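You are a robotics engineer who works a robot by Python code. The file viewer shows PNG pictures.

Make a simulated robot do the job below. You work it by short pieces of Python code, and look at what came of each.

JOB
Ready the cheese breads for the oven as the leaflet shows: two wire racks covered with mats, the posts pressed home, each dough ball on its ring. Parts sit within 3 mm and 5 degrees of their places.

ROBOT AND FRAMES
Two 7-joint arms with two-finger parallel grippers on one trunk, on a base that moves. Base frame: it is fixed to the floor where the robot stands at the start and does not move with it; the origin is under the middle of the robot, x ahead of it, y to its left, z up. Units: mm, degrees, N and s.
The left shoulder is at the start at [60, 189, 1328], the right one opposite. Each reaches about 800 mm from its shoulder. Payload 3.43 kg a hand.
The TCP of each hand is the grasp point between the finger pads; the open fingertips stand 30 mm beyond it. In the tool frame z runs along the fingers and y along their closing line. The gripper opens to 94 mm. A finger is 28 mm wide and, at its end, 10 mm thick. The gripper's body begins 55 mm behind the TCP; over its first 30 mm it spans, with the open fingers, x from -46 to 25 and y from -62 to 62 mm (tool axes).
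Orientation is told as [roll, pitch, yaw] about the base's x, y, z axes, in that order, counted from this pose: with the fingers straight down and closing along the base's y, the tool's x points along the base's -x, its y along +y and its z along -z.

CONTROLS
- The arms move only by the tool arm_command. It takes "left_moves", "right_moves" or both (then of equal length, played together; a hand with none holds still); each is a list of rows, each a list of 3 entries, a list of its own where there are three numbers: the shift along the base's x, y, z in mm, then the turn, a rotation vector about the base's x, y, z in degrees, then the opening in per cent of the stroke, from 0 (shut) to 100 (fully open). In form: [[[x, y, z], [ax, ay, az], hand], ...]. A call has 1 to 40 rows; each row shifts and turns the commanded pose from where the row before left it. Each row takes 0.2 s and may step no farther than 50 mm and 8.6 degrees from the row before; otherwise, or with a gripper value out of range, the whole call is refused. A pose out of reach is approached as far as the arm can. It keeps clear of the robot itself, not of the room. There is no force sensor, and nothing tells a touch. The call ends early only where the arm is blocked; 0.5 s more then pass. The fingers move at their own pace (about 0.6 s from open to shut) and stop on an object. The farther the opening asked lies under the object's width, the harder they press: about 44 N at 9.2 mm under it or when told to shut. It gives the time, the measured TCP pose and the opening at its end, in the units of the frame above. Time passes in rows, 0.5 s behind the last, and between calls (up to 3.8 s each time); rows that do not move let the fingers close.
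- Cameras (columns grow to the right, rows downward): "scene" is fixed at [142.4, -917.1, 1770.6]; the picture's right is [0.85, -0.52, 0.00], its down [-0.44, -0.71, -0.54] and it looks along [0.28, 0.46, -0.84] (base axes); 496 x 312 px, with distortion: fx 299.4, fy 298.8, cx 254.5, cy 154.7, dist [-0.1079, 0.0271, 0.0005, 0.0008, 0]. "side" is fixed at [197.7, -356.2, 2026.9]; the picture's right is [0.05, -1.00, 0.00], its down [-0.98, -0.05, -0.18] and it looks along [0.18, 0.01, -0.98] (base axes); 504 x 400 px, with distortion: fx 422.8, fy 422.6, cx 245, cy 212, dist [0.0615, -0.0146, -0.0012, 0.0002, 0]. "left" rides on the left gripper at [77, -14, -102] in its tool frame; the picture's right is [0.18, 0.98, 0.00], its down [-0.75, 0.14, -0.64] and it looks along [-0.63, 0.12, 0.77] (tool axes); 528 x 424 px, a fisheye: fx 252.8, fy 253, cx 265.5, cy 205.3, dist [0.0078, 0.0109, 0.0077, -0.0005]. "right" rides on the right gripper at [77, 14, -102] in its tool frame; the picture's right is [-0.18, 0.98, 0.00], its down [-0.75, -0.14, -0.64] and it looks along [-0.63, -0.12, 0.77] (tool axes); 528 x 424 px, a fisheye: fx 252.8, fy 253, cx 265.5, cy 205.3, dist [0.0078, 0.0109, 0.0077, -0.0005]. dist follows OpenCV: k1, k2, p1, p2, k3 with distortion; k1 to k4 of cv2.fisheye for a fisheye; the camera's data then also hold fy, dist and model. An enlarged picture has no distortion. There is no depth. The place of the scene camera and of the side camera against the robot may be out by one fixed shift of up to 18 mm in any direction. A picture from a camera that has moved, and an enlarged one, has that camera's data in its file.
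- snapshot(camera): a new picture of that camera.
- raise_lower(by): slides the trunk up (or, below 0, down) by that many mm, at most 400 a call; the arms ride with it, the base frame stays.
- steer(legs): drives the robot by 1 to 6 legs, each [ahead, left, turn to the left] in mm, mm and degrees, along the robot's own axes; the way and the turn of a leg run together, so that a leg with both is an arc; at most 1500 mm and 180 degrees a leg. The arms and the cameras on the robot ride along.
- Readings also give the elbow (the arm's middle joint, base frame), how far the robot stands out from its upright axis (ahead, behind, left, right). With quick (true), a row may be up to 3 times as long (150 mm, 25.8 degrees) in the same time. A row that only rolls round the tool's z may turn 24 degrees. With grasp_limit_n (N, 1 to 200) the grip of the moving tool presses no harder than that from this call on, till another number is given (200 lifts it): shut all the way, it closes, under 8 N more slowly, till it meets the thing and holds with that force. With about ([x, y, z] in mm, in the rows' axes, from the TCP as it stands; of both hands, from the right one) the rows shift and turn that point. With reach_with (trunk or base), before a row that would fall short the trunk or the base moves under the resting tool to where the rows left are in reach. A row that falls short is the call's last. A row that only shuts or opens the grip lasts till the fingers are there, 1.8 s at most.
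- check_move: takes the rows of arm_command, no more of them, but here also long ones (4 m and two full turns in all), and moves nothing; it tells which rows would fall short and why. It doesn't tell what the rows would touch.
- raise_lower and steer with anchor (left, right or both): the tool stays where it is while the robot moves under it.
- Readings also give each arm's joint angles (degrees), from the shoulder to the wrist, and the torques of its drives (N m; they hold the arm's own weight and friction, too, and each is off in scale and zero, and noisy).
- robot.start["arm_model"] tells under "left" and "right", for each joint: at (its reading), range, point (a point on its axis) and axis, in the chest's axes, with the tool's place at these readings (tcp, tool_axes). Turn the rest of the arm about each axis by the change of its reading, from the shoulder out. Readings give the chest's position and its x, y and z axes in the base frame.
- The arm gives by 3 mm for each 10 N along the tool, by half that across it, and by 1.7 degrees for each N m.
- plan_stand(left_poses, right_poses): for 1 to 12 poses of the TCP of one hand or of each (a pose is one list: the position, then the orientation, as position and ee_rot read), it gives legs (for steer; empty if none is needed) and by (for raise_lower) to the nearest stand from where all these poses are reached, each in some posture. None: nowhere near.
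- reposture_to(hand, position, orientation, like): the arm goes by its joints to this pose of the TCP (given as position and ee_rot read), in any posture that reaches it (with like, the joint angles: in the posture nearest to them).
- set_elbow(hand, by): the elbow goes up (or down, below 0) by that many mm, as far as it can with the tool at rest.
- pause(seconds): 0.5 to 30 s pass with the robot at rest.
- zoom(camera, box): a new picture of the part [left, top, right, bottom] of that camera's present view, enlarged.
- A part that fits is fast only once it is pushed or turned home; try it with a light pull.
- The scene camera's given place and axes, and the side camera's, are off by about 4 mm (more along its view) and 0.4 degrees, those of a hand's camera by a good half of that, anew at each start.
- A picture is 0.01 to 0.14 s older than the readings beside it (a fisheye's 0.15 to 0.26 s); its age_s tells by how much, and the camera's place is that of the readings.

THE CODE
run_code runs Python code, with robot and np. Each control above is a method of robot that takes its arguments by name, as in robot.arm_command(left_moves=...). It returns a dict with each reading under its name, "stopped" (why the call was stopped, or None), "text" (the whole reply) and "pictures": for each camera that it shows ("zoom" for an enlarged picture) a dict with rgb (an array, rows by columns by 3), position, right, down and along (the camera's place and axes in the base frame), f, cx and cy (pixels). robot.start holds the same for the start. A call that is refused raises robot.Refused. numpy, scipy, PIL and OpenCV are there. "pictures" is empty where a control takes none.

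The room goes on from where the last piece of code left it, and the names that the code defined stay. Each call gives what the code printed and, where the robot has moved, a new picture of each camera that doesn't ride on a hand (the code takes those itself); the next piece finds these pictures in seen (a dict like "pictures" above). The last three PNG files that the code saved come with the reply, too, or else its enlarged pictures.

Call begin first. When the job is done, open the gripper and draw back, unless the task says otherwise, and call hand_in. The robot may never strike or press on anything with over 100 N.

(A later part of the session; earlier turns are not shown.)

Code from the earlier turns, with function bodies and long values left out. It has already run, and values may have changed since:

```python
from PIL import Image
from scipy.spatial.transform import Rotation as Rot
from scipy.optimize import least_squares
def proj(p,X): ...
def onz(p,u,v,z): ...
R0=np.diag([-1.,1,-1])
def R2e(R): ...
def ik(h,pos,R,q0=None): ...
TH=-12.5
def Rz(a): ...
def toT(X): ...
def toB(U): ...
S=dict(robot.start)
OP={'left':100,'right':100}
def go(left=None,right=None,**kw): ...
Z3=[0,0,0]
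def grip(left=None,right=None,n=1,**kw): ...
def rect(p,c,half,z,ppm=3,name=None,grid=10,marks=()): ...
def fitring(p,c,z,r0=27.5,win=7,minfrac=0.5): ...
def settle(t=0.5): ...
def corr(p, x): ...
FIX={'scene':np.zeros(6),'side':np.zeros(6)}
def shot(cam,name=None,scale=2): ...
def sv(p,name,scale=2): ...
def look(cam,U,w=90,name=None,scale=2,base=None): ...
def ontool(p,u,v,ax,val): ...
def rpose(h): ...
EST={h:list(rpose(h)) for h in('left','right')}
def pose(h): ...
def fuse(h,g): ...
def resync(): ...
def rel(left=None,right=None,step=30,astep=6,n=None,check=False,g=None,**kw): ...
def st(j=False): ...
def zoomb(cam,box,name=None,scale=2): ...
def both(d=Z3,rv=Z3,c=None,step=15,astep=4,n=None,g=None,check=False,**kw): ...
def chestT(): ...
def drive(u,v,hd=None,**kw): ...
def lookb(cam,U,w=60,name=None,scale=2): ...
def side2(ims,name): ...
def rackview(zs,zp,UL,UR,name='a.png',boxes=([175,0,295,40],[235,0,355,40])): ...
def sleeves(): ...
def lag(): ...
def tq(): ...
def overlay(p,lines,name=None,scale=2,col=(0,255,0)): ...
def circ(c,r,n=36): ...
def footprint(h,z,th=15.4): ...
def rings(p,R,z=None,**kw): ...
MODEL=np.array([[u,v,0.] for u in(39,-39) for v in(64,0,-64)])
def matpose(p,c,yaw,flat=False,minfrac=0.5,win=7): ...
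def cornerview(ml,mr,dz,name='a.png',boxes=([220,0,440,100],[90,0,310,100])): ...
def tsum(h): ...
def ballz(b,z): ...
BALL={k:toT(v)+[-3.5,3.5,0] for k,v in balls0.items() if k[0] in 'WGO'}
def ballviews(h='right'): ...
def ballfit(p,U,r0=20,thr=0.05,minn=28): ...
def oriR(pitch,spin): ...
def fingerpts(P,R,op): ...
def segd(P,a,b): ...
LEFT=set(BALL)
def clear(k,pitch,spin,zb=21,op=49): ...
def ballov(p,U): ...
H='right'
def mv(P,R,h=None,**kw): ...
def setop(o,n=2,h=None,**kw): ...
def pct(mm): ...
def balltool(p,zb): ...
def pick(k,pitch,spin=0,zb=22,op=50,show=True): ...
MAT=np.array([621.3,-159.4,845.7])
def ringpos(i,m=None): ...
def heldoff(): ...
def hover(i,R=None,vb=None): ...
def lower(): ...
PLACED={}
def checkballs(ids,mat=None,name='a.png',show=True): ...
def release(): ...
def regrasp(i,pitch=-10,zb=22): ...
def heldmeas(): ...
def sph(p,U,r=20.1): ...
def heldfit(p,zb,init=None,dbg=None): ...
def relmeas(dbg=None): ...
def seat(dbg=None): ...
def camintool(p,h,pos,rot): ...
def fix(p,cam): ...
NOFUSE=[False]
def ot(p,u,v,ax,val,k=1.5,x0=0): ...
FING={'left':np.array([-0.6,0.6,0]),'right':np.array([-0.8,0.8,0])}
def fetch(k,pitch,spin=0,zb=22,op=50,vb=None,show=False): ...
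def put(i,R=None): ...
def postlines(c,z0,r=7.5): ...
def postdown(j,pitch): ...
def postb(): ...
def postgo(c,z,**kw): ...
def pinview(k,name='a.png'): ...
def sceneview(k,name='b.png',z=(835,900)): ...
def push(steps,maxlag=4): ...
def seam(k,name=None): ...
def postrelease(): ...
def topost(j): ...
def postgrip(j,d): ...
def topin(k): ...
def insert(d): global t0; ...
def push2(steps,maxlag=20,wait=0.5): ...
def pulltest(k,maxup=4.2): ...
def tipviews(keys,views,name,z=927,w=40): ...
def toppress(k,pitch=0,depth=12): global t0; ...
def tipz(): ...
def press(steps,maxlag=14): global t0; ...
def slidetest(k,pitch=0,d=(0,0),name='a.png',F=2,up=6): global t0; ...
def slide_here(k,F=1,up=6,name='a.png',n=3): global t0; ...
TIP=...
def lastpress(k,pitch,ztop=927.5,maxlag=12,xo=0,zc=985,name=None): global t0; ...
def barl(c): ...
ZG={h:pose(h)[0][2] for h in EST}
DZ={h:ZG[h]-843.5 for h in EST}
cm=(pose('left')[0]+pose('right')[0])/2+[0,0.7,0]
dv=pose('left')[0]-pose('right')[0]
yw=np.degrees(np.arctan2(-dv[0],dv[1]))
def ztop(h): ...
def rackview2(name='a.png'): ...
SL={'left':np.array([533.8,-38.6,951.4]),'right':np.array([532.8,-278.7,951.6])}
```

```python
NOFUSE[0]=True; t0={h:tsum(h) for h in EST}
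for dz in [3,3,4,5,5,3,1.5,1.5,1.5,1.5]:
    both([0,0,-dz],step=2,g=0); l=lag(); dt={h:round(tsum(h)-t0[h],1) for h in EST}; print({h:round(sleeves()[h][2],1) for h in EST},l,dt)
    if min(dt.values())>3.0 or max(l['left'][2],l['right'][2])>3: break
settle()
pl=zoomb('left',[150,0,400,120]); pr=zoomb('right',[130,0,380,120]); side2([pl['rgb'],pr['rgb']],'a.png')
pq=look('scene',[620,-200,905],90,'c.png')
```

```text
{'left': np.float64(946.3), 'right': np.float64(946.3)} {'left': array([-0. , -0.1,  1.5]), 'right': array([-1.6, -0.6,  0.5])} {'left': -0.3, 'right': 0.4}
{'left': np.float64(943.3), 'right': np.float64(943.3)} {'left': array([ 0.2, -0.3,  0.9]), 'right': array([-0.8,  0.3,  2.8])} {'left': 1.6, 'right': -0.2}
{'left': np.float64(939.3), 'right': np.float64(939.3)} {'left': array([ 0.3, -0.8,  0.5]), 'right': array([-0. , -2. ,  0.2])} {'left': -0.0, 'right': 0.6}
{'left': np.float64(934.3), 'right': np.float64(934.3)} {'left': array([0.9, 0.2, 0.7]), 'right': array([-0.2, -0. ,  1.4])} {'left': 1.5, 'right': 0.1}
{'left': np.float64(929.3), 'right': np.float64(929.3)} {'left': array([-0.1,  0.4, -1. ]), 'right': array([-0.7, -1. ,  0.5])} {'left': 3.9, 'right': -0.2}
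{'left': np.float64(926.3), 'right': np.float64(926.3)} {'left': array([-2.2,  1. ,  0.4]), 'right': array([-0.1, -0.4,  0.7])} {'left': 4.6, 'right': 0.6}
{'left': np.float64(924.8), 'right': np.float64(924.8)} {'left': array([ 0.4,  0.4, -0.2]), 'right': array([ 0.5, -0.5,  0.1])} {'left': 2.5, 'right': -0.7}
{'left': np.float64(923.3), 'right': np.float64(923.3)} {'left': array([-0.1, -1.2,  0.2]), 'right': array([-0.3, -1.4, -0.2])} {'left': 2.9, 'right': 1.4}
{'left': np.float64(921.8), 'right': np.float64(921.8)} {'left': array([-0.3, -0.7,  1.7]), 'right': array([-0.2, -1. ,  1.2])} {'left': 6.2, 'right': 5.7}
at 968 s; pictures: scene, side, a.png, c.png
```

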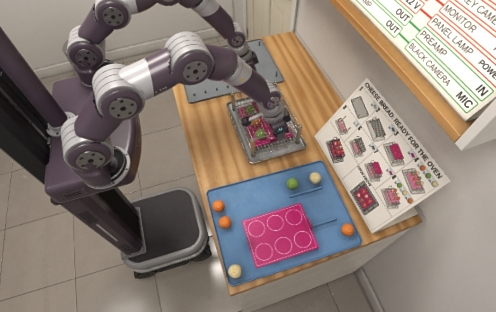

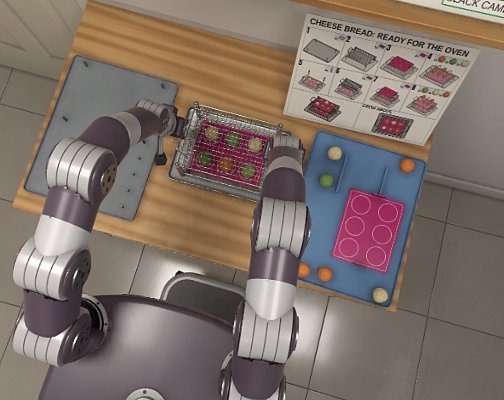

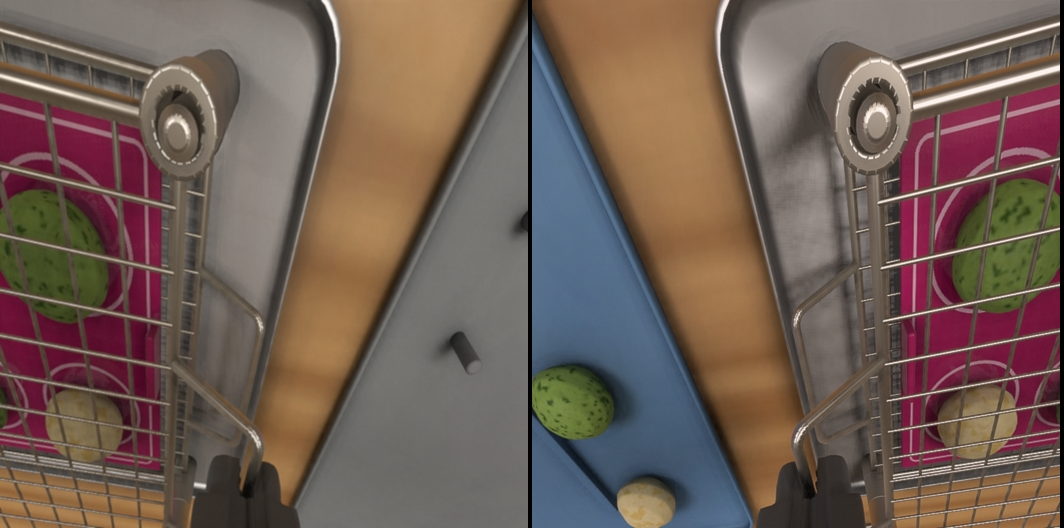

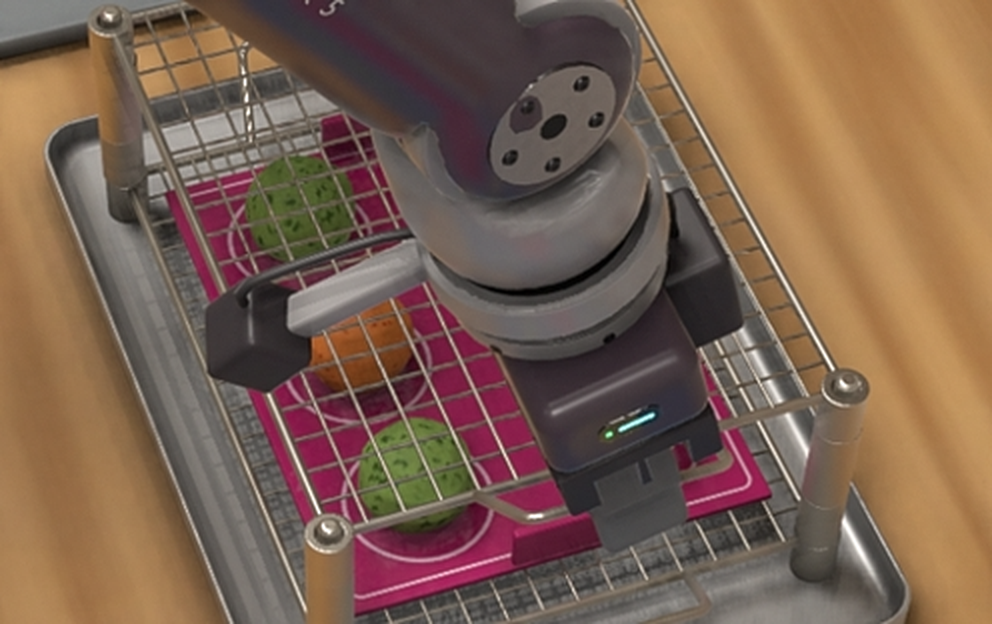

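```python
both([0,0,1.3],g=0); grip(left=28,right=28,n=3); NOFUSE[0]=False
both([0,0,40],step=10); both([0,0,50],step=20)
OP['left']=OP['right']=100
go(left=([420,90,1120],[0,0,0]),right=([580,-260,1070],[0,-8,0])); drive(43,-104,hd=TH)
mv([600,-160,1070],oriR(-8,0)); settle(); p=shot(H); 
row=[]
for k in ['FL','FR','NL','NR']:
    c=TIP[k]; pz=look(H,np.r_[c,915],55,base=p); row.append(rect(pz,c,14,927.5,ppm=12,grid=0,marks=[(c[0],c[1],2)]))
side2(row,'a.png'); print(toT(p['position']))
pq=look('scene',[620,-160,890],100,'c.png')
```

```text
[ 509.71 -145.13 1159.11]
at 978 s; pictures: scene, side, a.png, c.png
```

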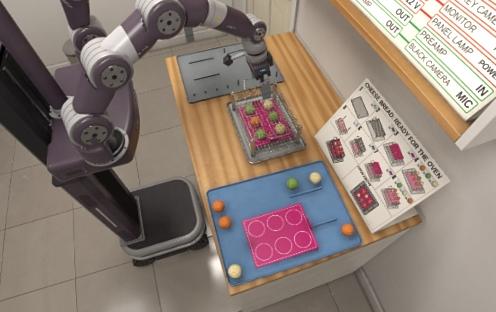

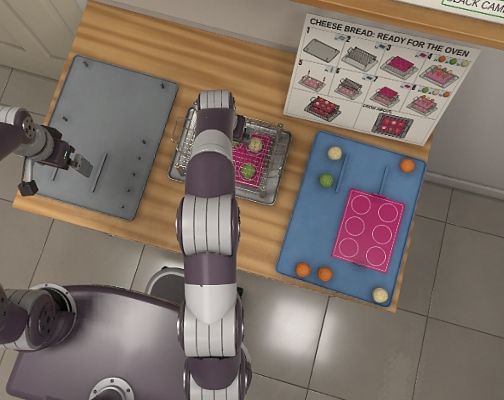

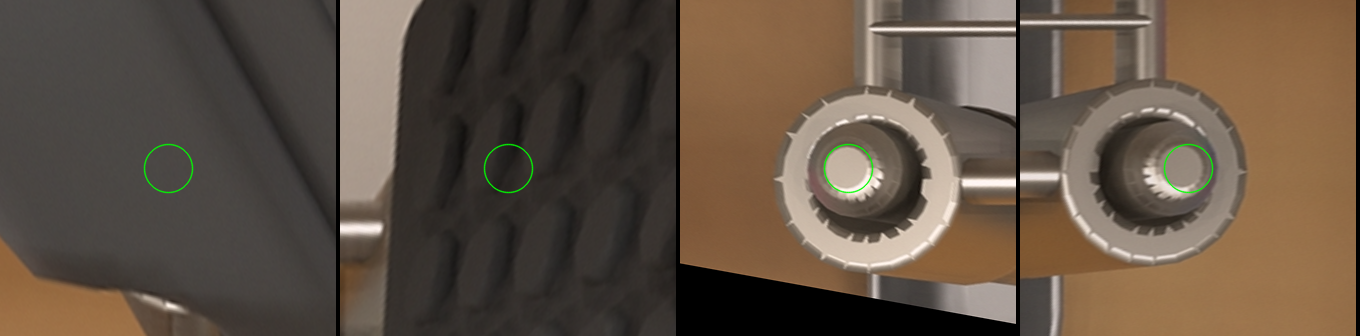

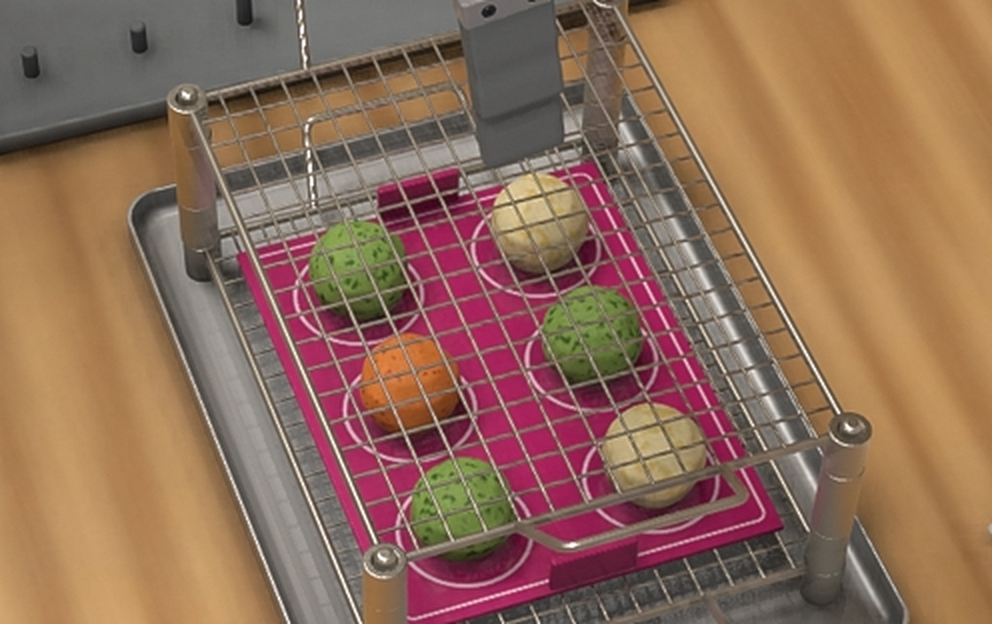

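```python
lastpress('NR',0,maxlag=11); lastpress('FR',-12,xo=4,maxlag=11,name='a.png')
drive(43,135,hd=TH)
lastpress('FL',-12,xo=4,maxlag=11,name='b.png'); lastpress('NL',0,maxlag=11)
```

```text
NR actual/lag/dT ['928.3/0.6/0', '928.0/2.3/4', '927.7/5.0/10', '927.7/8.0/15', '927.7/11.0/23'] lag [ 1.4 -0.1 11. ]
FR actual/lag/dT ['927.8/0.5/3', '927.7/2.4/7', '927.6/5.3/13', '927.6/8.3/19', '927.5/11.2/25'] lag [-1.4  1.6 11.2]
FL actual/lag/dT ['929.7/2.2/3', '929.6/4.1/6', '929.5/7.0/11', '929.4/9.9/17', '929.3/12.8/22'] lag [-1.1 -0.6 12.8]
NL actual/lag/dT ['928.1/0.7/2', '928.0/2.6/4', '927.9/5.5/10', '927.9/8.5/15', '927.8/11.4/20'] lag [ 0.4  0.4 11.4]
at 1033 s; pictures: scene, side, a.png, b.png
```

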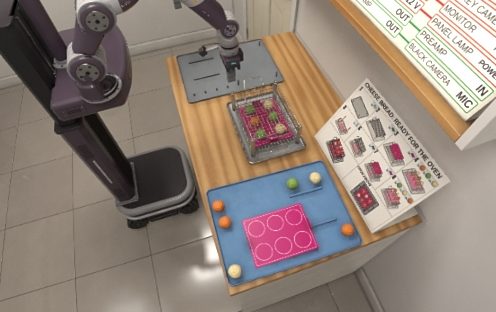

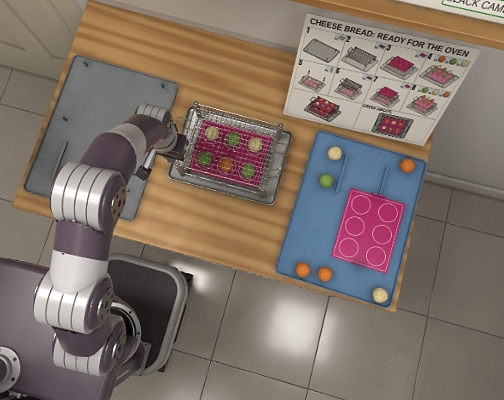

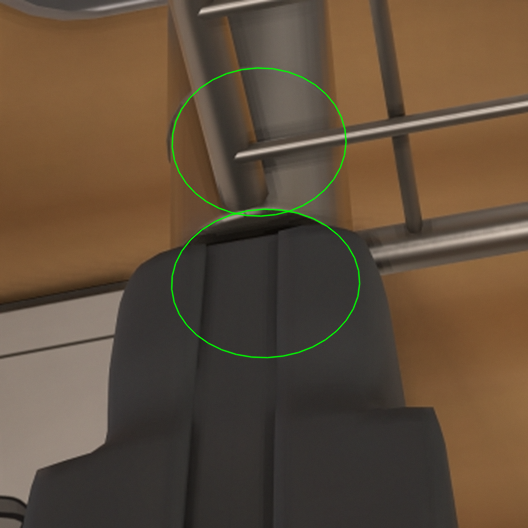

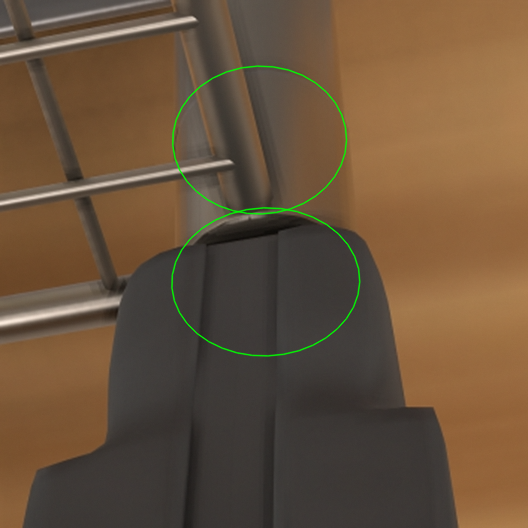

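```python
P=pose(H)[0]; mv([470,P[1],1040],oriR(0,0)); OP[H]=100
drive(43,-420,hd=TH)
M2=[]
for Pv,sp in [([520,-600,990],0),([470,-600,960],0),([470,-620,980],-90),([420,-590,950],-90)]:
    mv(Pv,oriR(0,sp)); settle(); p=shot(H); m,idx=matpose(p,np.array([511.5,-594,829.5]),-92.3,minfrac=0.45); print(m,idx); M2.append(m)
st(True); sv(p,'a.png',1.6)
```

```text
[ 512.16 -594.92  830.82    2.31   -0.16  -92.38] [0, 1, 2, 3, 4, 5]
[ 511.55 -594.46  830.27    2.29   -0.08  -92.23] [0, 1, 2, 3, 4, 5]
  picture pose differs [ 0.64  3.01 -1.76]
[ 511.43 -595.2   831.21    2.71    0.18  -92.4 ] [0, 1, 2, 3, 4, 5]
[ 511.98 -594.94  831.1     2.7    -0.19  -92.35] [1, 2, 3, 4, 5]
left est [ 420.55 -140.79 1121.33] [ 0.09 -0.09  0.53] read [ 421.45 -142.56 1121.2 ] [ 0.1 -0.1  0.6] open 94.4 ('q', [13.4, 8.0, 15.9, 113.6, -0.1, 42.2, -12.7])
right est [ 421.11 -588.78  949.27] [  0.11   0.2  -89.89] read [ 422.2  -589.49  949.4 ] [  0.1   0.3 -89.9] open 94.2 ('q', [-0.9, 22.5, 38.5, 104.1, 1.1, 14.7, 89.6])
t 1046.8 chest [  42.08 -405.1  1214.4 ]
at 1047 s; pictures: scene, side, a.png
```

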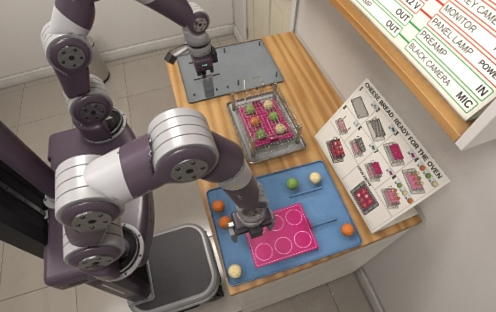

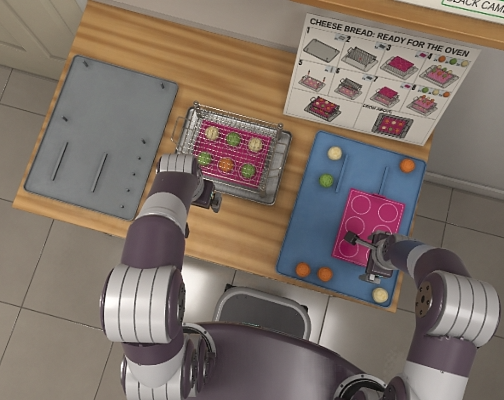

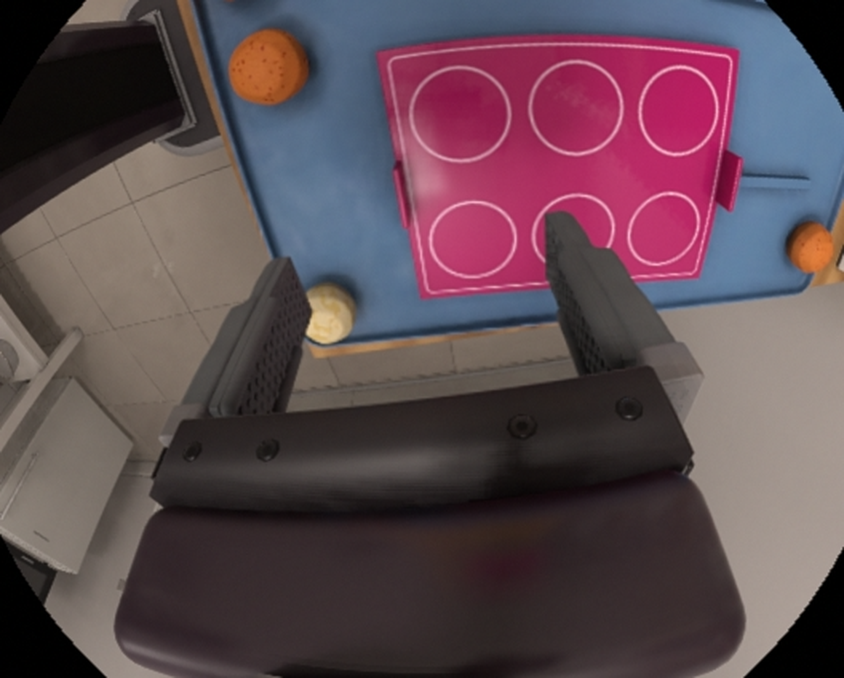

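```python
m=np.mean(M2,0); Rm=Rot.from_euler('xyz',m[3:],degrees=True).as_matrix(); Rg=Rm@R0
G=m[:3]+Rm@np.array([0,-101,32.7])-Rg@FING[H]; print(G,R2e(Rg))
OP[H]=pct(18); mv(G+[0,0,40],Rg,step=12); settle(); p=shot(H); m,idx=matpose(p,m[:3],m[5],minfrac=0.45); print(m,idx)
G=m[:3]+Rm@np.array([0,-101,32.9])-Rg@FING[H]
mv(G+[0,0,18],Rg,step=6); settle(); p=shot(H); m,idx=matpose(p,m[:3],m[5],minfrac=0.45); print(m,idx)
G=m[:3]+Rm@np.array([0,-101,32.9])-Rg@FING[H]; t0=tsum(H)
mv(G,Rg,step=4); settle(); st(); print(tsum(H)-t0); p=shot(H); m,idx=matpose(p,m[:3],m[5],minfrac=0.45); print(m,idx)
P,R=pose(H); print('fingertip middle in the mat frame',Rm.T@(P+R@(FING[H]+[0,0,30])-m[:3]))
look(H,m[:3]+Rm@np.array([0,-101,10]),90,'a.png',scale=1.4);
```

```text
[ 408.77 -589.84  859.07] [  2.5   -0.06 -92.34]
[ 512.21 -594.76  830.21    2.18    0.01  -92.44] [2, 4, 5]
[ 512.1  -594.48  829.97    2.29   -0.08  -92.21] [2, 4, 5]
left est [ 420.55 -140.79 1121.33] [ 0.09 -0.09  0.53] read [ 421.45 -142.56 1121.3 ] [ 0.1 -0.1  0.6] open 94.4 
right est [ 409.43 -589.41  858.39] [  2.55   0.02 -92.27] read [ 409.88 -589.36  858.5 ] [  2.6   0.1 -92.2] open 18.4 
t 1052.6 chest [  42.08 -405.1  1214.4 ]
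0.10000000000000142
[ 512.33 -594.32  830.96    2.4    -0.23  -92.35] [2, 4, 5]
fingertip middle in the mat frame [  -0.31 -100.78    2.44]
at 1053 s; pictures: scene, side, a.png
```

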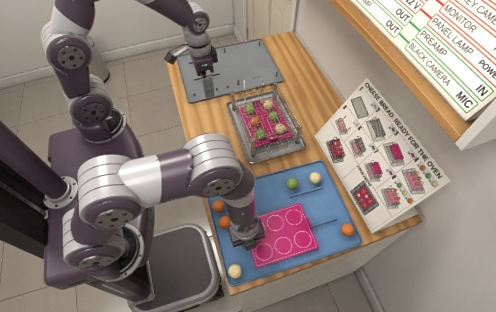

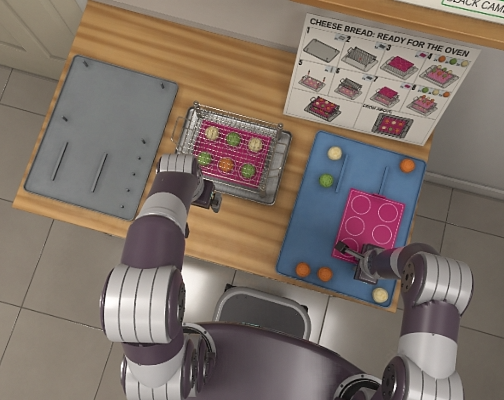

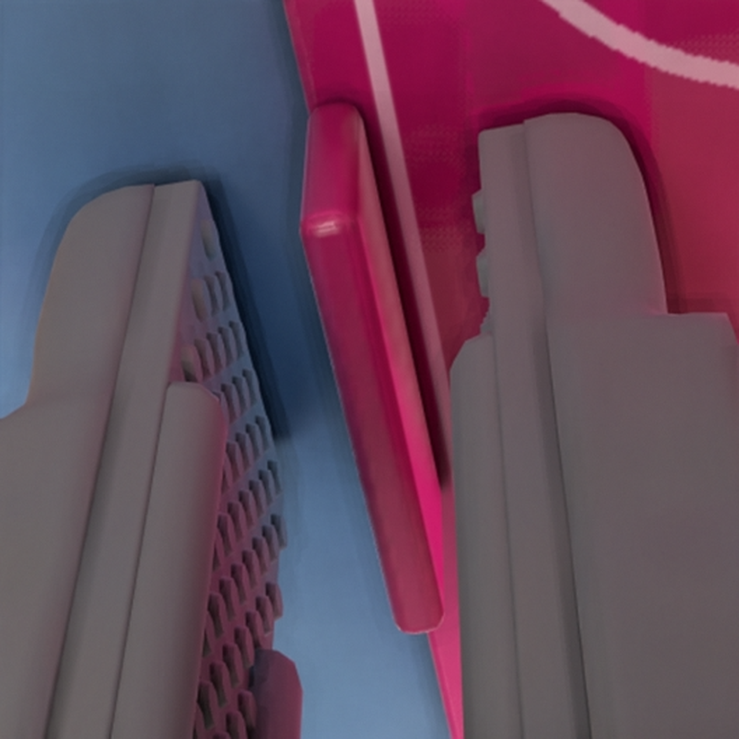

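```python
rel(right=([0,0,-1],Z3),g=0); setop(0,n=4,grasp_limit_n=200); settle(); print(S['right_opening'])
def matheld(minfrac=0.4):
    settle(); P,R=pose(H); p=shot(H); P,R=pose(H)
    Rm_=R@MH['R']; c=P+R@MH['c']; e=Rot.from_matrix(Rm_).as_euler('xyz',degrees=True)
    x=np.r_[c,e]; 
    for it in range(3):
        W=Rot.from_euler('xyz',x[3:],degrees=True).apply(MODEL)+x[:3]; idx=[];uv=[]
        for i,w in enumerate(W):
            f=fitring(p,w,w[2],r0=26.3,minfrac=minfrac,win=7)
            if f is not None and f[3]<(0.9 if it==0 else 0.5) and abs(f[1]-26.3)<2.5: idx.append(i); uv.append(proj(p,toB(f[0]))[0])
        if len(idx)<3: print('few rings',idx); return None,p
        x0=x.copy()
        def f(x):
            W=Rot.from_euler('xyz',x[3:],degrees=True).apply(MODEL[idx])+x[:3]
            return np.r_[(proj(p,toB(W))-np.array(uv)).ravel()/0.15,(x[2]-x0[2])/10,(x[3:5]-x0[3:5])/5]
        x=least_squares(f,x).x
    Rm_=Rot.from_euler('xyz',x[3:],degrees=True).as_matrix(); MH['R']=R.T@Rm_; MH['c']=R.T@(x[:3]-P)
    print('mat',x,idx,'in hand',MH['c'],Rot.from_matrix(R0@MH['R']).as_euler('xyz',degrees=True)); return x,p
P,R=pose(H); MH=dict(R=R.T@Rm,c=R.T@(m[:3]-P)); matheld()
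t0=tsum(H)
for dz in (3,5,7):
    rel(right=([0,0,dz],Z3),step=2); x,p=matheld(); print(tsum(H)-t0,S['right_opening'])
sv(p,'a.png',1.6)
```

```text
3.2
mat [ 512.43 -594.16  830.45    2.95   -0.36  -92.24] [2, 4, 5] in hand [ -1.66 101.68  31.9 ] [ 0.38 -0.46  0.06]
mat [ 511.6  -594.23  833.01    2.3    -0.09  -92.27] [1, 2, 4, 5] in hand [ -1.65 101.54  32.3 ] [-0.16 -0.16 -0.02]
-1.8000000000000007 3.2
mat [ 511.34 -594.34  837.54    2.17   -0.1   -92.27] [1, 2, 4, 5] in hand [ -1.65 101.51  32.42] [-0.24 -0.15 -0.03]
-1.6799999999999997 3.2
mat [ 511.41 -594.24  844.24    2.24   -0.06  -92.21] [1, 2, 3, 4, 5] in hand [ -1.6  101.47  32.33] [-0.15 -0.07  0.01]
-1.629999999999999 3.2
at 1060 s; pictures: scene, side, a.png
```

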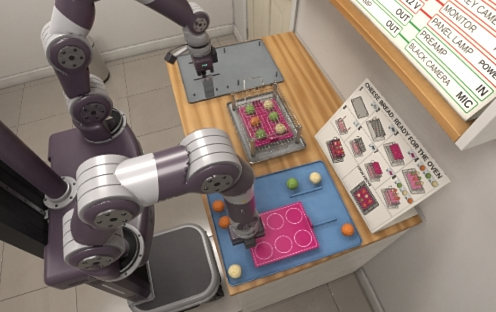

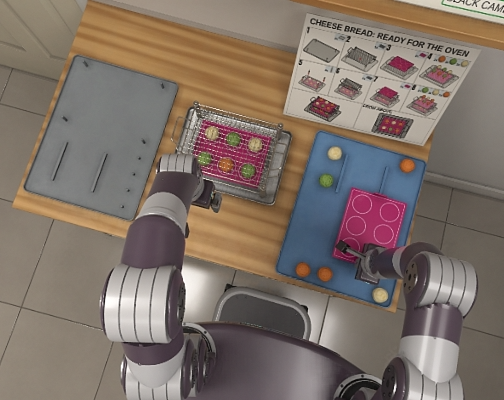

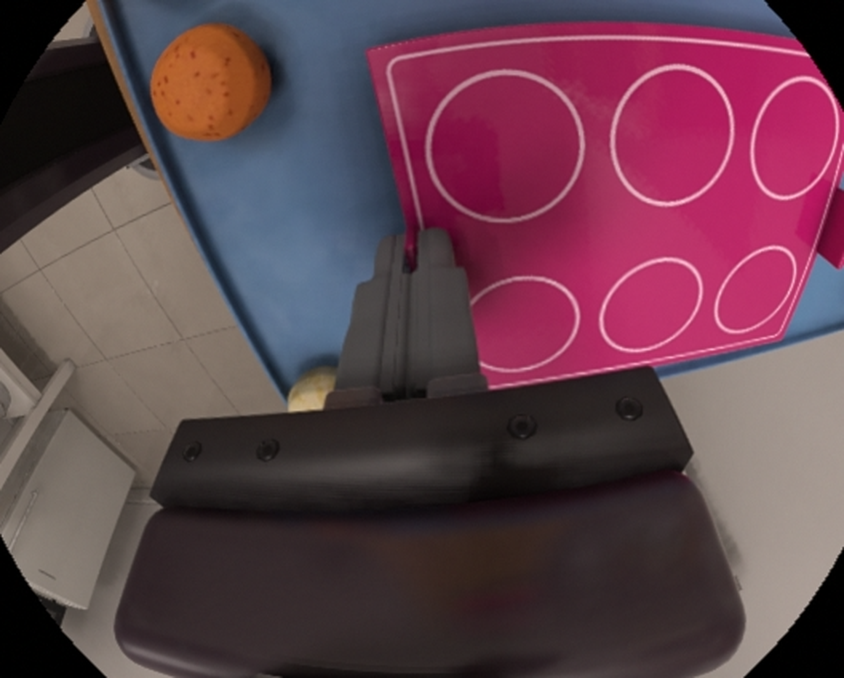

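```python
def matgo(c,yaw=0,**kw):
    R=Rz(yaw)@MH['R'].T; return mv(np.array(c,float)-R@MH['c'],R,**kw)
P,R=pose(H); mv(P+[0,0,40],None,step=8); mv(P+[20,0,145],None,step=12)
matgo([500,-490,988],0,astep=4,step=10); x,p=matheld()
drive(43,-85,hd=TH); matgo([621.6,-159.5,988],0,step=12); x,p=matheld()
matgo([621.6,-159.5,950],0,step=8); x,p=matheld(); sv(p,'a.png',1.6); st(True)
```

```text
mat [ 500.25 -490.08  988.57    0.07    0.04   -0.07] [0, 1, 2, 3, 4, 5] in hand [ -1.61 101.23  32.39] [-0.16 -0.05 -0.03]
mat [ 621.01 -159.83  988.56    0.11    0.04    0.18] [0, 1, 2, 3, 4, 5] in hand [ -1.6  101.24  32.4 ] [-0.16 -0.05 -0.02]
mat [ 622.66 -158.87  949.46   -0.18   -0.18   -0.2 ] [0, 1, 2, 3, 4, 5] in hand [ -1.61 101.19  32.38] [-0.17 -0.04 -0.03]
left est [ 419.63  180.25 1120.92] [ 0.15 -0.1   0.86] read [ 420.44  179.86 1120.5 ] [ 0.2 -0.1  0.9] open 94.4 ('q', [13.4, 8.0, 15.6, 113.9, -0.1, 42.2, -12.7])
right est [ 620.66 -260.05  981.86] [-0.01 -0.15 -0.17] read [ 621.57 -258.9   981.9 ] [-0.  -0.2 -0.3] open 3.2 ('q', [-1.5, 53.6, 14.0, 62.5, -0.1, 49.6, 1.9])
t 1078.0 chest [  42.06  -86.24 1213.8 ]
at 1078 s; pictures: scene, side, a.png
```

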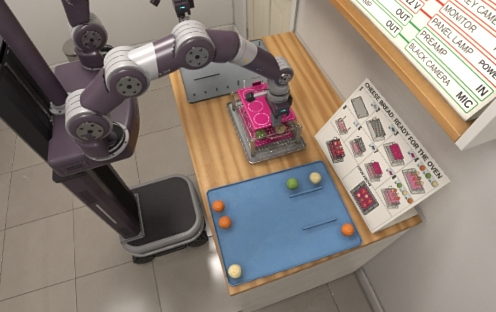

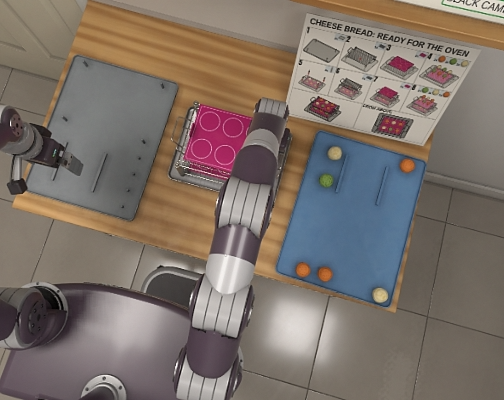

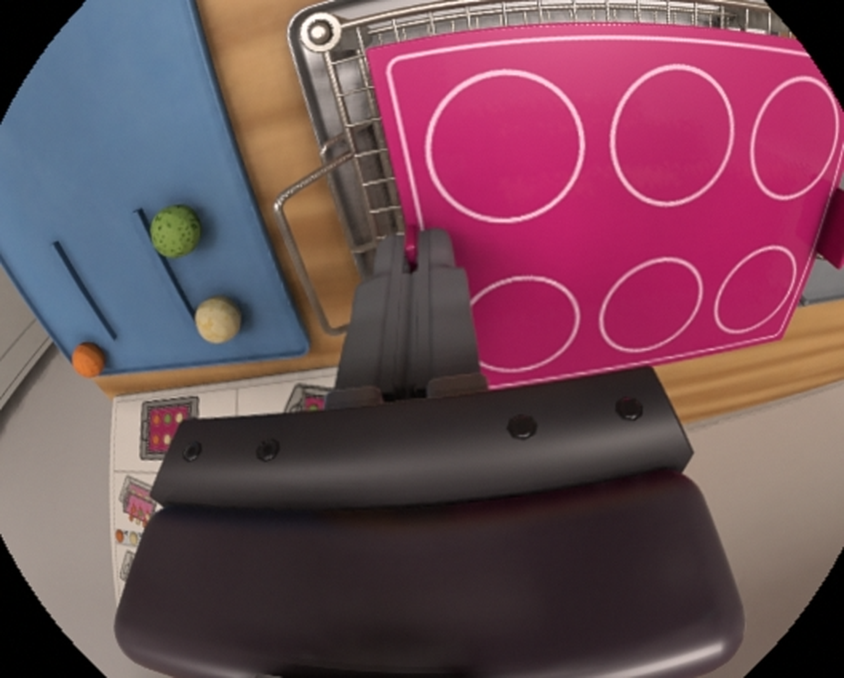

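```python
matgo([621.6,-159.5,931.5],0,step=5); x,p=matheld()
def matcheck(x,name='a.png'):
    Rm_=Rz(x[5]); ims=[]
    pz=zoomb(H,[90,0,310,100]); U=x[:3]+Rm_@np.array([-90,-120,0]); print('expected NR',U)
    ims.append(rect(pz,U[:2]+[6,6],20,923.3,ppm=11,grid=4,marks=[(U[0],U[1],8),(U[0],U[1],0)]))
    pz=zoomb(H,[380,0,500,80]); U=x[:3]+Rm_@np.array([-90,60,0]); print('expected near bar',U)
    ims.append(rect(pz,U[:2]+[6,0],(20,30),922,ppm=11,grid=4,marks=[(U[0],U[1]+d,0) for d in(-20,0,20)]))
    side2(ims,name)
matcheck(x)
pq=look('side',[621,-60,925],60); pq=corr(pq['raw'],FIX['side']); rect(pq,(621,-70),(110,60),925,ppm=3.5,name='b.png',grid=20,marks=[(531.6,-39.4,8),(711.8,-39.2,8)]);
```

```text
mat [ 620.81 -159.22  931.94   -0.03    0.25    0.2 ] [0, 1, 2, 3, 4, 5] in hand [ -1.6  101.24  32.43] [-0.15 -0.06 -0.02]
expected NR [ 531.23 -279.54  931.94]
expected near bar [530.6  -99.54 931.94]
at 1080 s; pictures: scene, side, a.png, b.png
```

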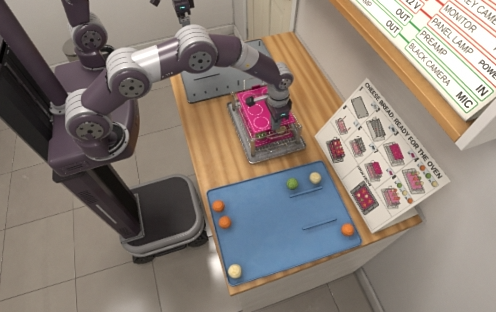

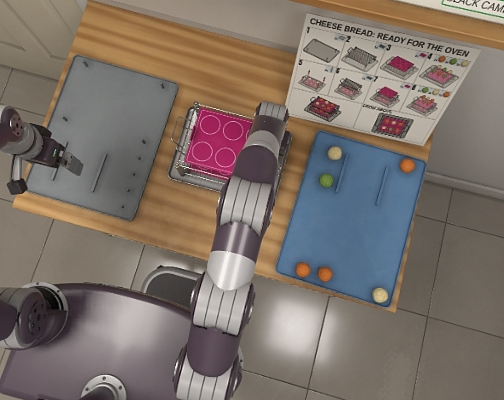

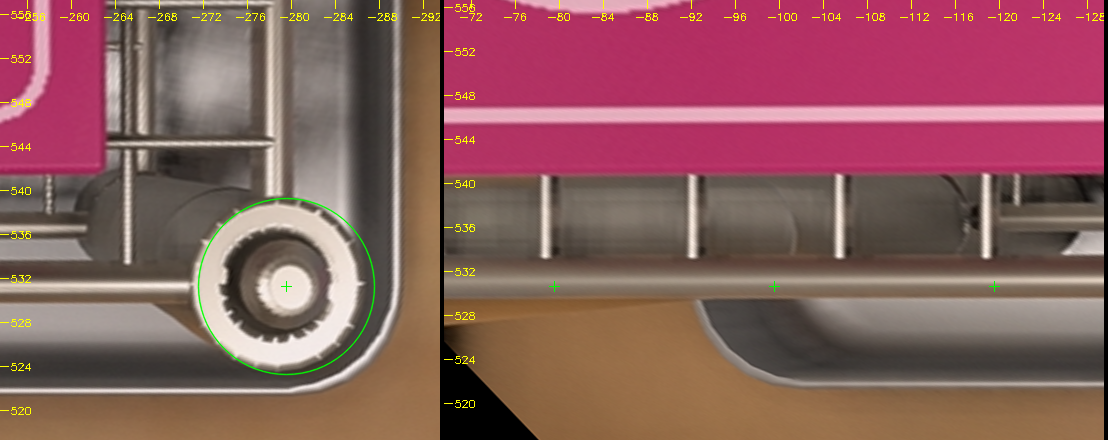

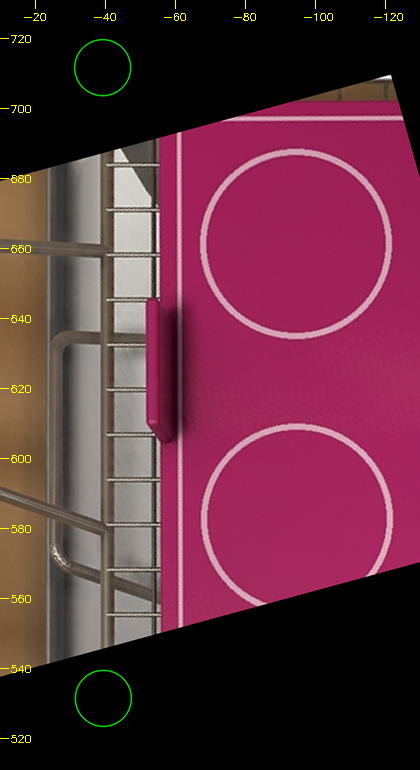

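```python
rel(right=([0.2,0.3,-3],[0,0,-0.15]),g=0); t0=tsum(H); NOFUSE[0]=True
for j in range(6):
    rel(right=([0,0,-1.2],Z3),g=0); P,R=pose(H); dT=tsum(H)-t0; print(round((P+R@MH['c'])[2],1),lag()[H],round(dT,1))
    if dT>3: break
rel(right=([0,0,0.6],Z3),g=0); setop(pct(17),n=3); settle(); NOFUSE[0]=False
P=pose(H)[0]; mv(P+[0,0,30],None,step=6); settle(); p=shot(H); x,idx=matpose(p,np.array([621.5,-159.3,926]),0); print(x,idx); matcheck(x)
```

```text
927.7 [ 0.7 -1.2  1.5] -0.2
926.5 [ 0.8 -0.8  0.7] -0.4
925.3 [-0.1 -1.   1.1] 2.0
924.1 [-0.1 -1.   2.3] 4.1
[ 620.11 -159.89  926.3     0.07    0.09    0.27] [0, 1, 2, 3, 4, 5]
expected NR [ 530.67 -280.31  926.3 ]
expected near bar [ 529.83 -100.31  926.3 ]
at 1088 s; pictures: scene, side, a.png
```

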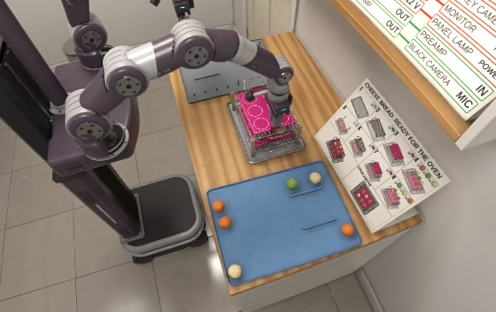

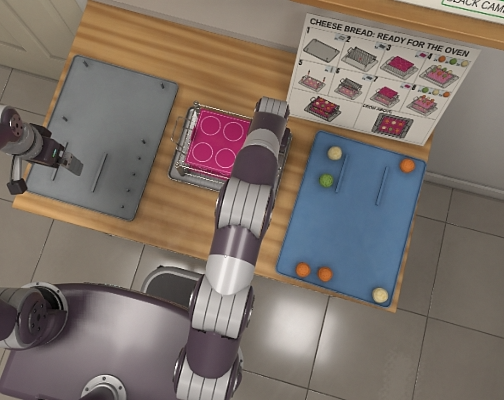

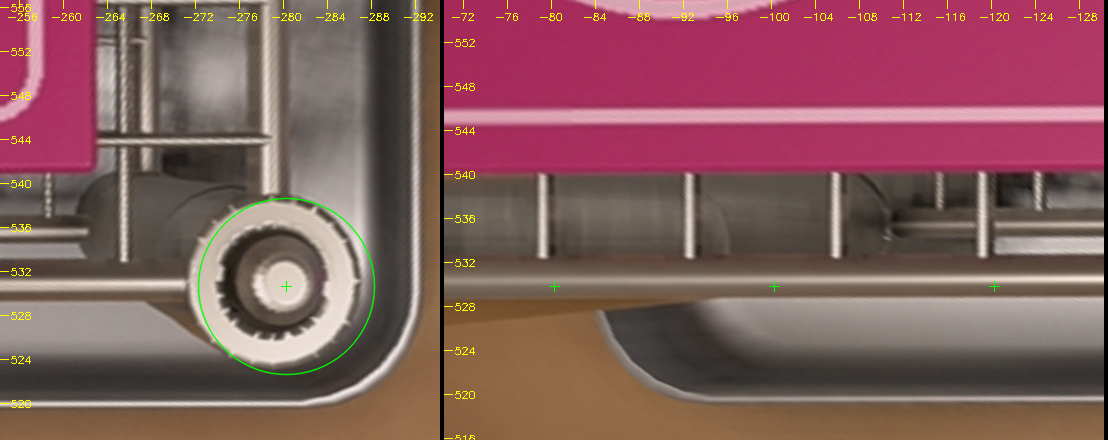

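```python
MAT1=MAT.copy(); MAT=np.array([621.4,-159.6,926.2]); MYAW=0.15; MATTHERE=False; PLACED1=dict(PLACED); PLACED={}
P=pose(H)[0]; mv([560,P[1],1060],oriR(-8,0),step=15)
for nm,u,z,pit in [('W1',699.3,862,-11),('W1up',699.3,957,-11),('O1',715,860,-16),('O1up',715,955,-16),('far',657,964,-8),('farup',657,1050,-8),('near',582,1050,0)]:
    print(nm,[round(ik('right',np.array([u-43,-170,z-ch]),oriR(pit,0),[0,70,10,50,0,40,0])[1],1) for ch in(1214,1240,1265)])
_hover=hover
def hover(i,R=None,vb=None):
    P=pose(H)[0]; mv([min(P[0],600),P[1],1050],None,step=20)
    return _hover(i,R,vb)
```

```text
W1 [np.float64(0.0), np.float64(0.0), np.float64(0.0)]
W1up [np.float64(0.0), np.float64(0.0), np.float64(0.0)]
O1 [np.float64(0.0), np.float64(0.0), np.float64(0.4)]
O1up [np.float64(0.0), np.float64(0.0), np.float64(0.0)]
far [np.float64(0.0), np.float64(0.0), np.float64(0.0)]
farup [np.float64(0.0), np.float64(0.0), np.float64(0.0)]
near [np.float64(0.0), np.float64(0.0), np.float64(0.0)]
at 1089 s; pictures: scene, side
```

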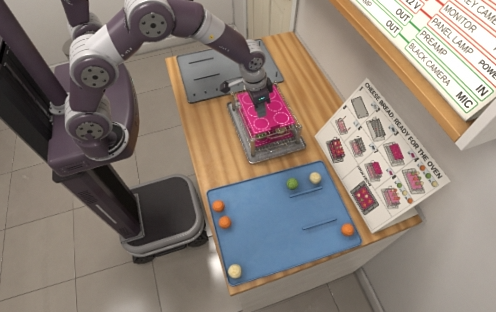

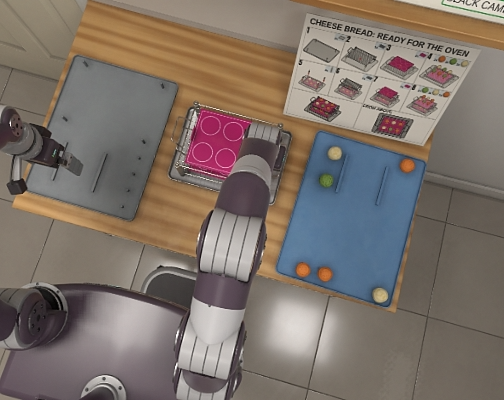

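```python
def fetch(k,pitch,spin=0,zb=22,op=50,vb=None,show=False):
    P=pose(H)[0]
    mv([540,chestT()[0][1]-175,max(P[2],MAT[2]+135)],oriR(pitch,0))
    vb=float(np.clip(BALL[k][1]+175,-485,-260)) if vb is None else vb
    drive(43,vb,hd=TH)
    return pick(k,pitch,spin,zb,op,show=show)
if fetch('W1',-11,0,24.7,op=47,show=True):
    if put(1): checkballs([1],name='b.png')
```

```text
W1 clearance (np.float64(7.4), 'wall0', np.float64(0.4))
seen at [ 703.48 -450.71  838.3 ] was [ 703.71 -450.19  838.3 ] 72 0.47
down: dT 2.9 lag [ 0.5 -0.2  0.2] open 47.1
opening 39.0
in tool [-0.47  0.32 24.72] (42, 0.43) opening 39.0
mat [ 621.95 -159.59  925.99    0.08   -0.01    0.02] [0, 1, 2, 3, 4, 5] ball in tool [-2.18  0.04 24.72] open 39.0
  to go [ -0.34  -0.46 -38.05] ball in tool [-1.19  0.69 24.72] (61, np.float64(20.3), 0.21) [0, 1, 2, 3, 4, 5]
  to go [-0.74  0.78 -7.72] ball in tool [-1.2   0.63 24.72] (69, np.float64(20.3), 0.21) [0, 1, 2, 3, 4, 5]
  to go [-0.21 -0.25 -2.27] ball in tool [-1.24  0.63 24.72] (69, np.float64(20.3), 0.27) [0, 1, 2, 3, 4, 5]
  to go [-0.02 -0.25  1.16] ball in tool [-1.29  0.58 24.72] (75, np.float64(20.2), 0.3) [0, 1, 2, 3, 4, 5]
  touch dT 2.5 extra steps 2
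mat [ 621.73 -160.58  926.11   -0.04   -0.12    0.12] [0, 1, 2, 3, 4, 5]
ring 1 ball offset [-1.1   0.46] 72 0.43 20.4
at 1123 s; pictures: scene, side, a.png, b.png
```

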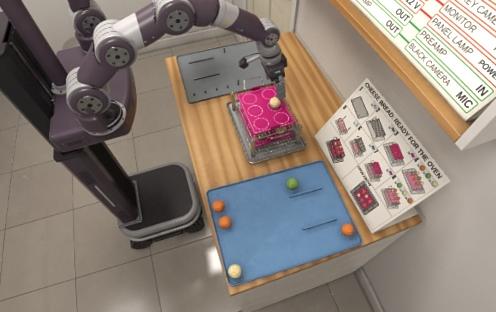

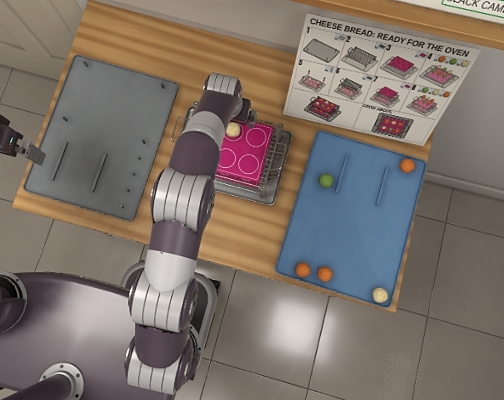

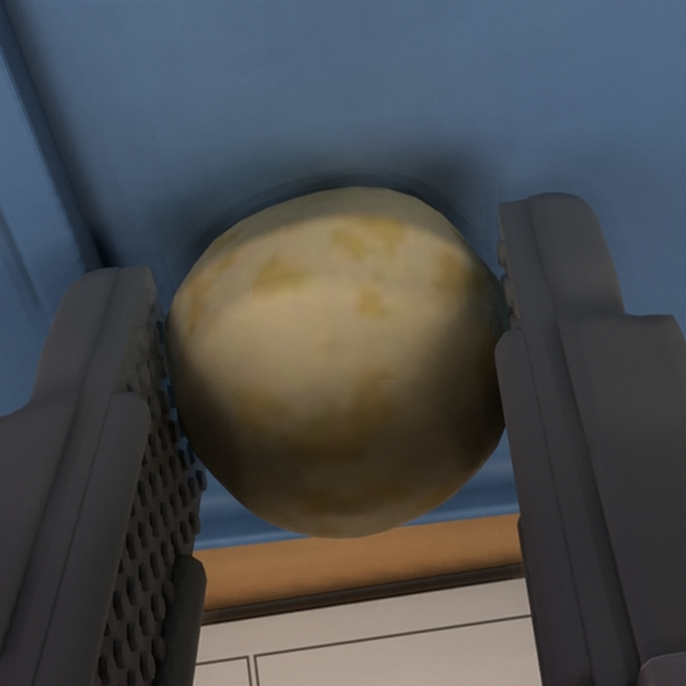

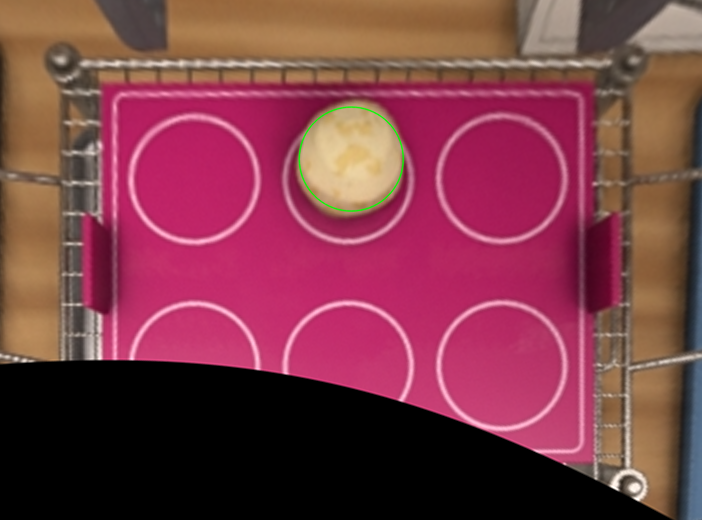

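```python
print(BALL); print(LEFT); print(PLACED); print(MAT)
st()
```

```text
{'W1': array([ 703.48, -450.71,  838.3 ]), 'G1': array([ 618.66, -444.93,  838.3 ]), 'W2': array([ 654.95, -518.98,  838.3 ]), 'G2': array([ 712.88, -555.83,  838.3 ]), 'W3': array([ 668.28, -637.33,  838.3 ]), 'O1': array([ 721.16, -658.65,  838.3 ]), 'G3': array([ 506.54, -446.58,  838.3 ]), 'G4': array([ 420.97, -446.83,  838.3 ]), 'O2': array([ 353.88, -442.46,  838.3 ]), 'O3': array([ 358.4 , -503.37,  838.3 ]), 'O4': array([ 366.58, -566.21,  838.3 ]), 'W4': array([ 342.97, -659.33,  838.3 ])}
{'W4', 'O1', 'O2', 'G1', 'O3'}
{1: 'W1'}
[ 621.4 -159.6  926.2]
left est [ 420.48  268.86 1120.05] [ 0.24 -0.15  0.82] read [ 419.84  268.95 1120.3 ] [ 0.3 -0.2  0.8] open 94.4 
right est [ 654.1  -159.42 1048.81] [  0.2  -10.95   0.14] read [ 653.95 -159.64 1048.  ] [  0.4 -11.    0.2] open 93.9 
t 1123.0 chest [  43.86    2.66 1212.7 ]
at 1123 s; pictures: none, as the robot has not moved
```

```python
if fetch('O1',-16,0,22.5):
    if put(0): checkballs([0,1],name='b.png')
```

```text
O1 clearance (np.float64(4.2), 'wall2', np.float64(10.5))
seen at [ 722.49 -658.11  838.3 ] was [ 721.16 -658.65  838.3 ] 59 0.29
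down: dT -0.1 lag [ 0.1 -0.8  0.5] open 51.7
opening 39.7
in tool [ 1.    0.13 22.64] (44, 0.56) opening 39.7
mat [ 620.79 -159.64  926.35    0.1    -0.12    0.11] [0, 1, 2, 3, 4, 5] ball in tool [ 1.92  0.24 22.64] open 39.7
  to go [ -1.68  -0.55 -38.39] ball in tool [ 0.18  0.63 22.64] (82, np.float64(20.2), 0.1) [0, 1, 2, 3, 4, 5]
  to go [ 0.15  1.35 -7.05] ball in tool [ 0.14  0.64 22.64] (82, np.float64(20.2), 0.11) [0, 1, 2, 3, 4, 5]
  to go [-0.32  0.08 -2.08] ball in tool [ 0.15  0.62 22.64] (82, np.float64(20.2), 0.2) [0, 1, 2, 3, 4, 5]
  to go [-0.07 -0.37  0.48] ball in tool [ 0.18  0.59 22.64] (82, np.float64(20.2), 0.19) [0, 1, 2, 3, 4, 5]
  touch dT 3.3 extra steps 1
mat [ 621.03 -159.47  926.81    0.19   -0.08    0.13] [0, 1, 2, 3, 4, 5]
ring 0 ball offset [-0.49 -0.16] 72 0.32 20.2
ring 1 ball offset [-1.24  0.38] 72 0.34 20.2
at 1162 s; pictures: scene, side, b.png
```

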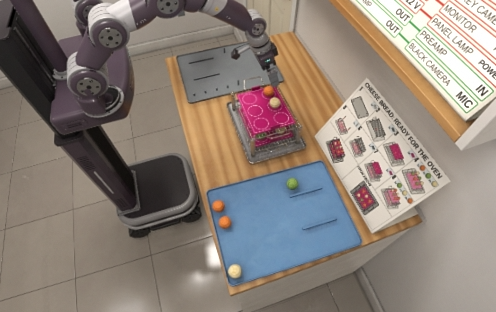

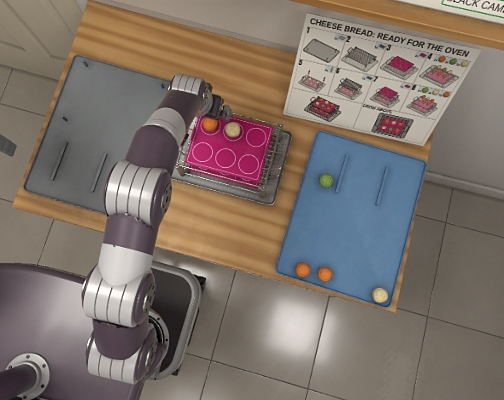

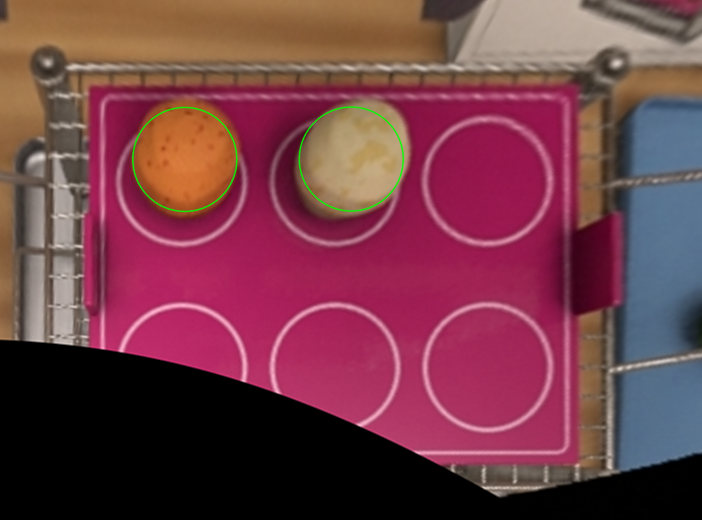

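```python
if fetch('O3',-8,0,22,op=49):
    if put(2): checkballs([0,1,2],name='b.png')
```

```text
O3 clearance (np.float64(5.4), 'O2', np.float64(5.5))
seen at [ 358.75 -503.32  838.3 ] was [ 358.4  -503.37  838.3 ] 72 0.4
down: dT 0.0 lag [ 0.  -0.2 -0.4] open 49.6
opening 39.2
in tool [-1.32  0.46 21.72] (50, 0.2) opening 39.2
mat [ 620.28 -160.02  926.24   -0.01    0.01    0.17] [0, 1, 2, 3, 4, 5] ball in tool [-1.26  0.19 21.72] open 39.2
  to go [ -1.44  -0.18 -38.05] ball in tool [-2.05  0.59 21.72] (82, np.float64(20.2), 0.1) [0, 1, 2, 3, 4, 5]
  to go [ 0.88 -0.04 -7.93] ball in tool [-2.08  0.55 21.72] (82, np.float64(20.2), 0.11) [0, 1, 2, 3, 4, 5]
  to go [-0.83 -0.07 -3.04] ball in tool [-2.09  0.55 21.72] (82, np.float64(20.2), 0.13) [0, 1, 2, 3, 4, 5]
  to go [ 0.68 -0.13 -2.7 ] ball in tool [-2.08  0.6  21.72] (82, np.float64(20.2), 0.12) [0, 1, 2, 3, 4, 5]
  to go [ 0.39 -0.04 -2.73] ball in tool [-2.09  0.59 21.72] (82, np.float64(20.2), 0.11) [0, 1, 2, 3, 4, 5]
  to go [-0.15 -0.16  1.33] ball in tool [-2.06  0.54 21.72] (82, np.float64(20.2), 0.11) [0, 1, 2, 3, 4, 5]
  touch dT 2.9 extra steps 2
mat [ 621.24 -160.22  926.54    0.03    0.03    0.11] [0, 1, 2, 3, 4, 5]
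ring 0 ball offset [-0.77 -0.43] 72 0.41 20.1
ring 1 ball offset [-1.17  0.31] 72 0.45 20.3
ring 2 ball offset [-0.34  0.19] 72 0.37 20.3
at 1203 s; pictures: scene, side, b.png
```

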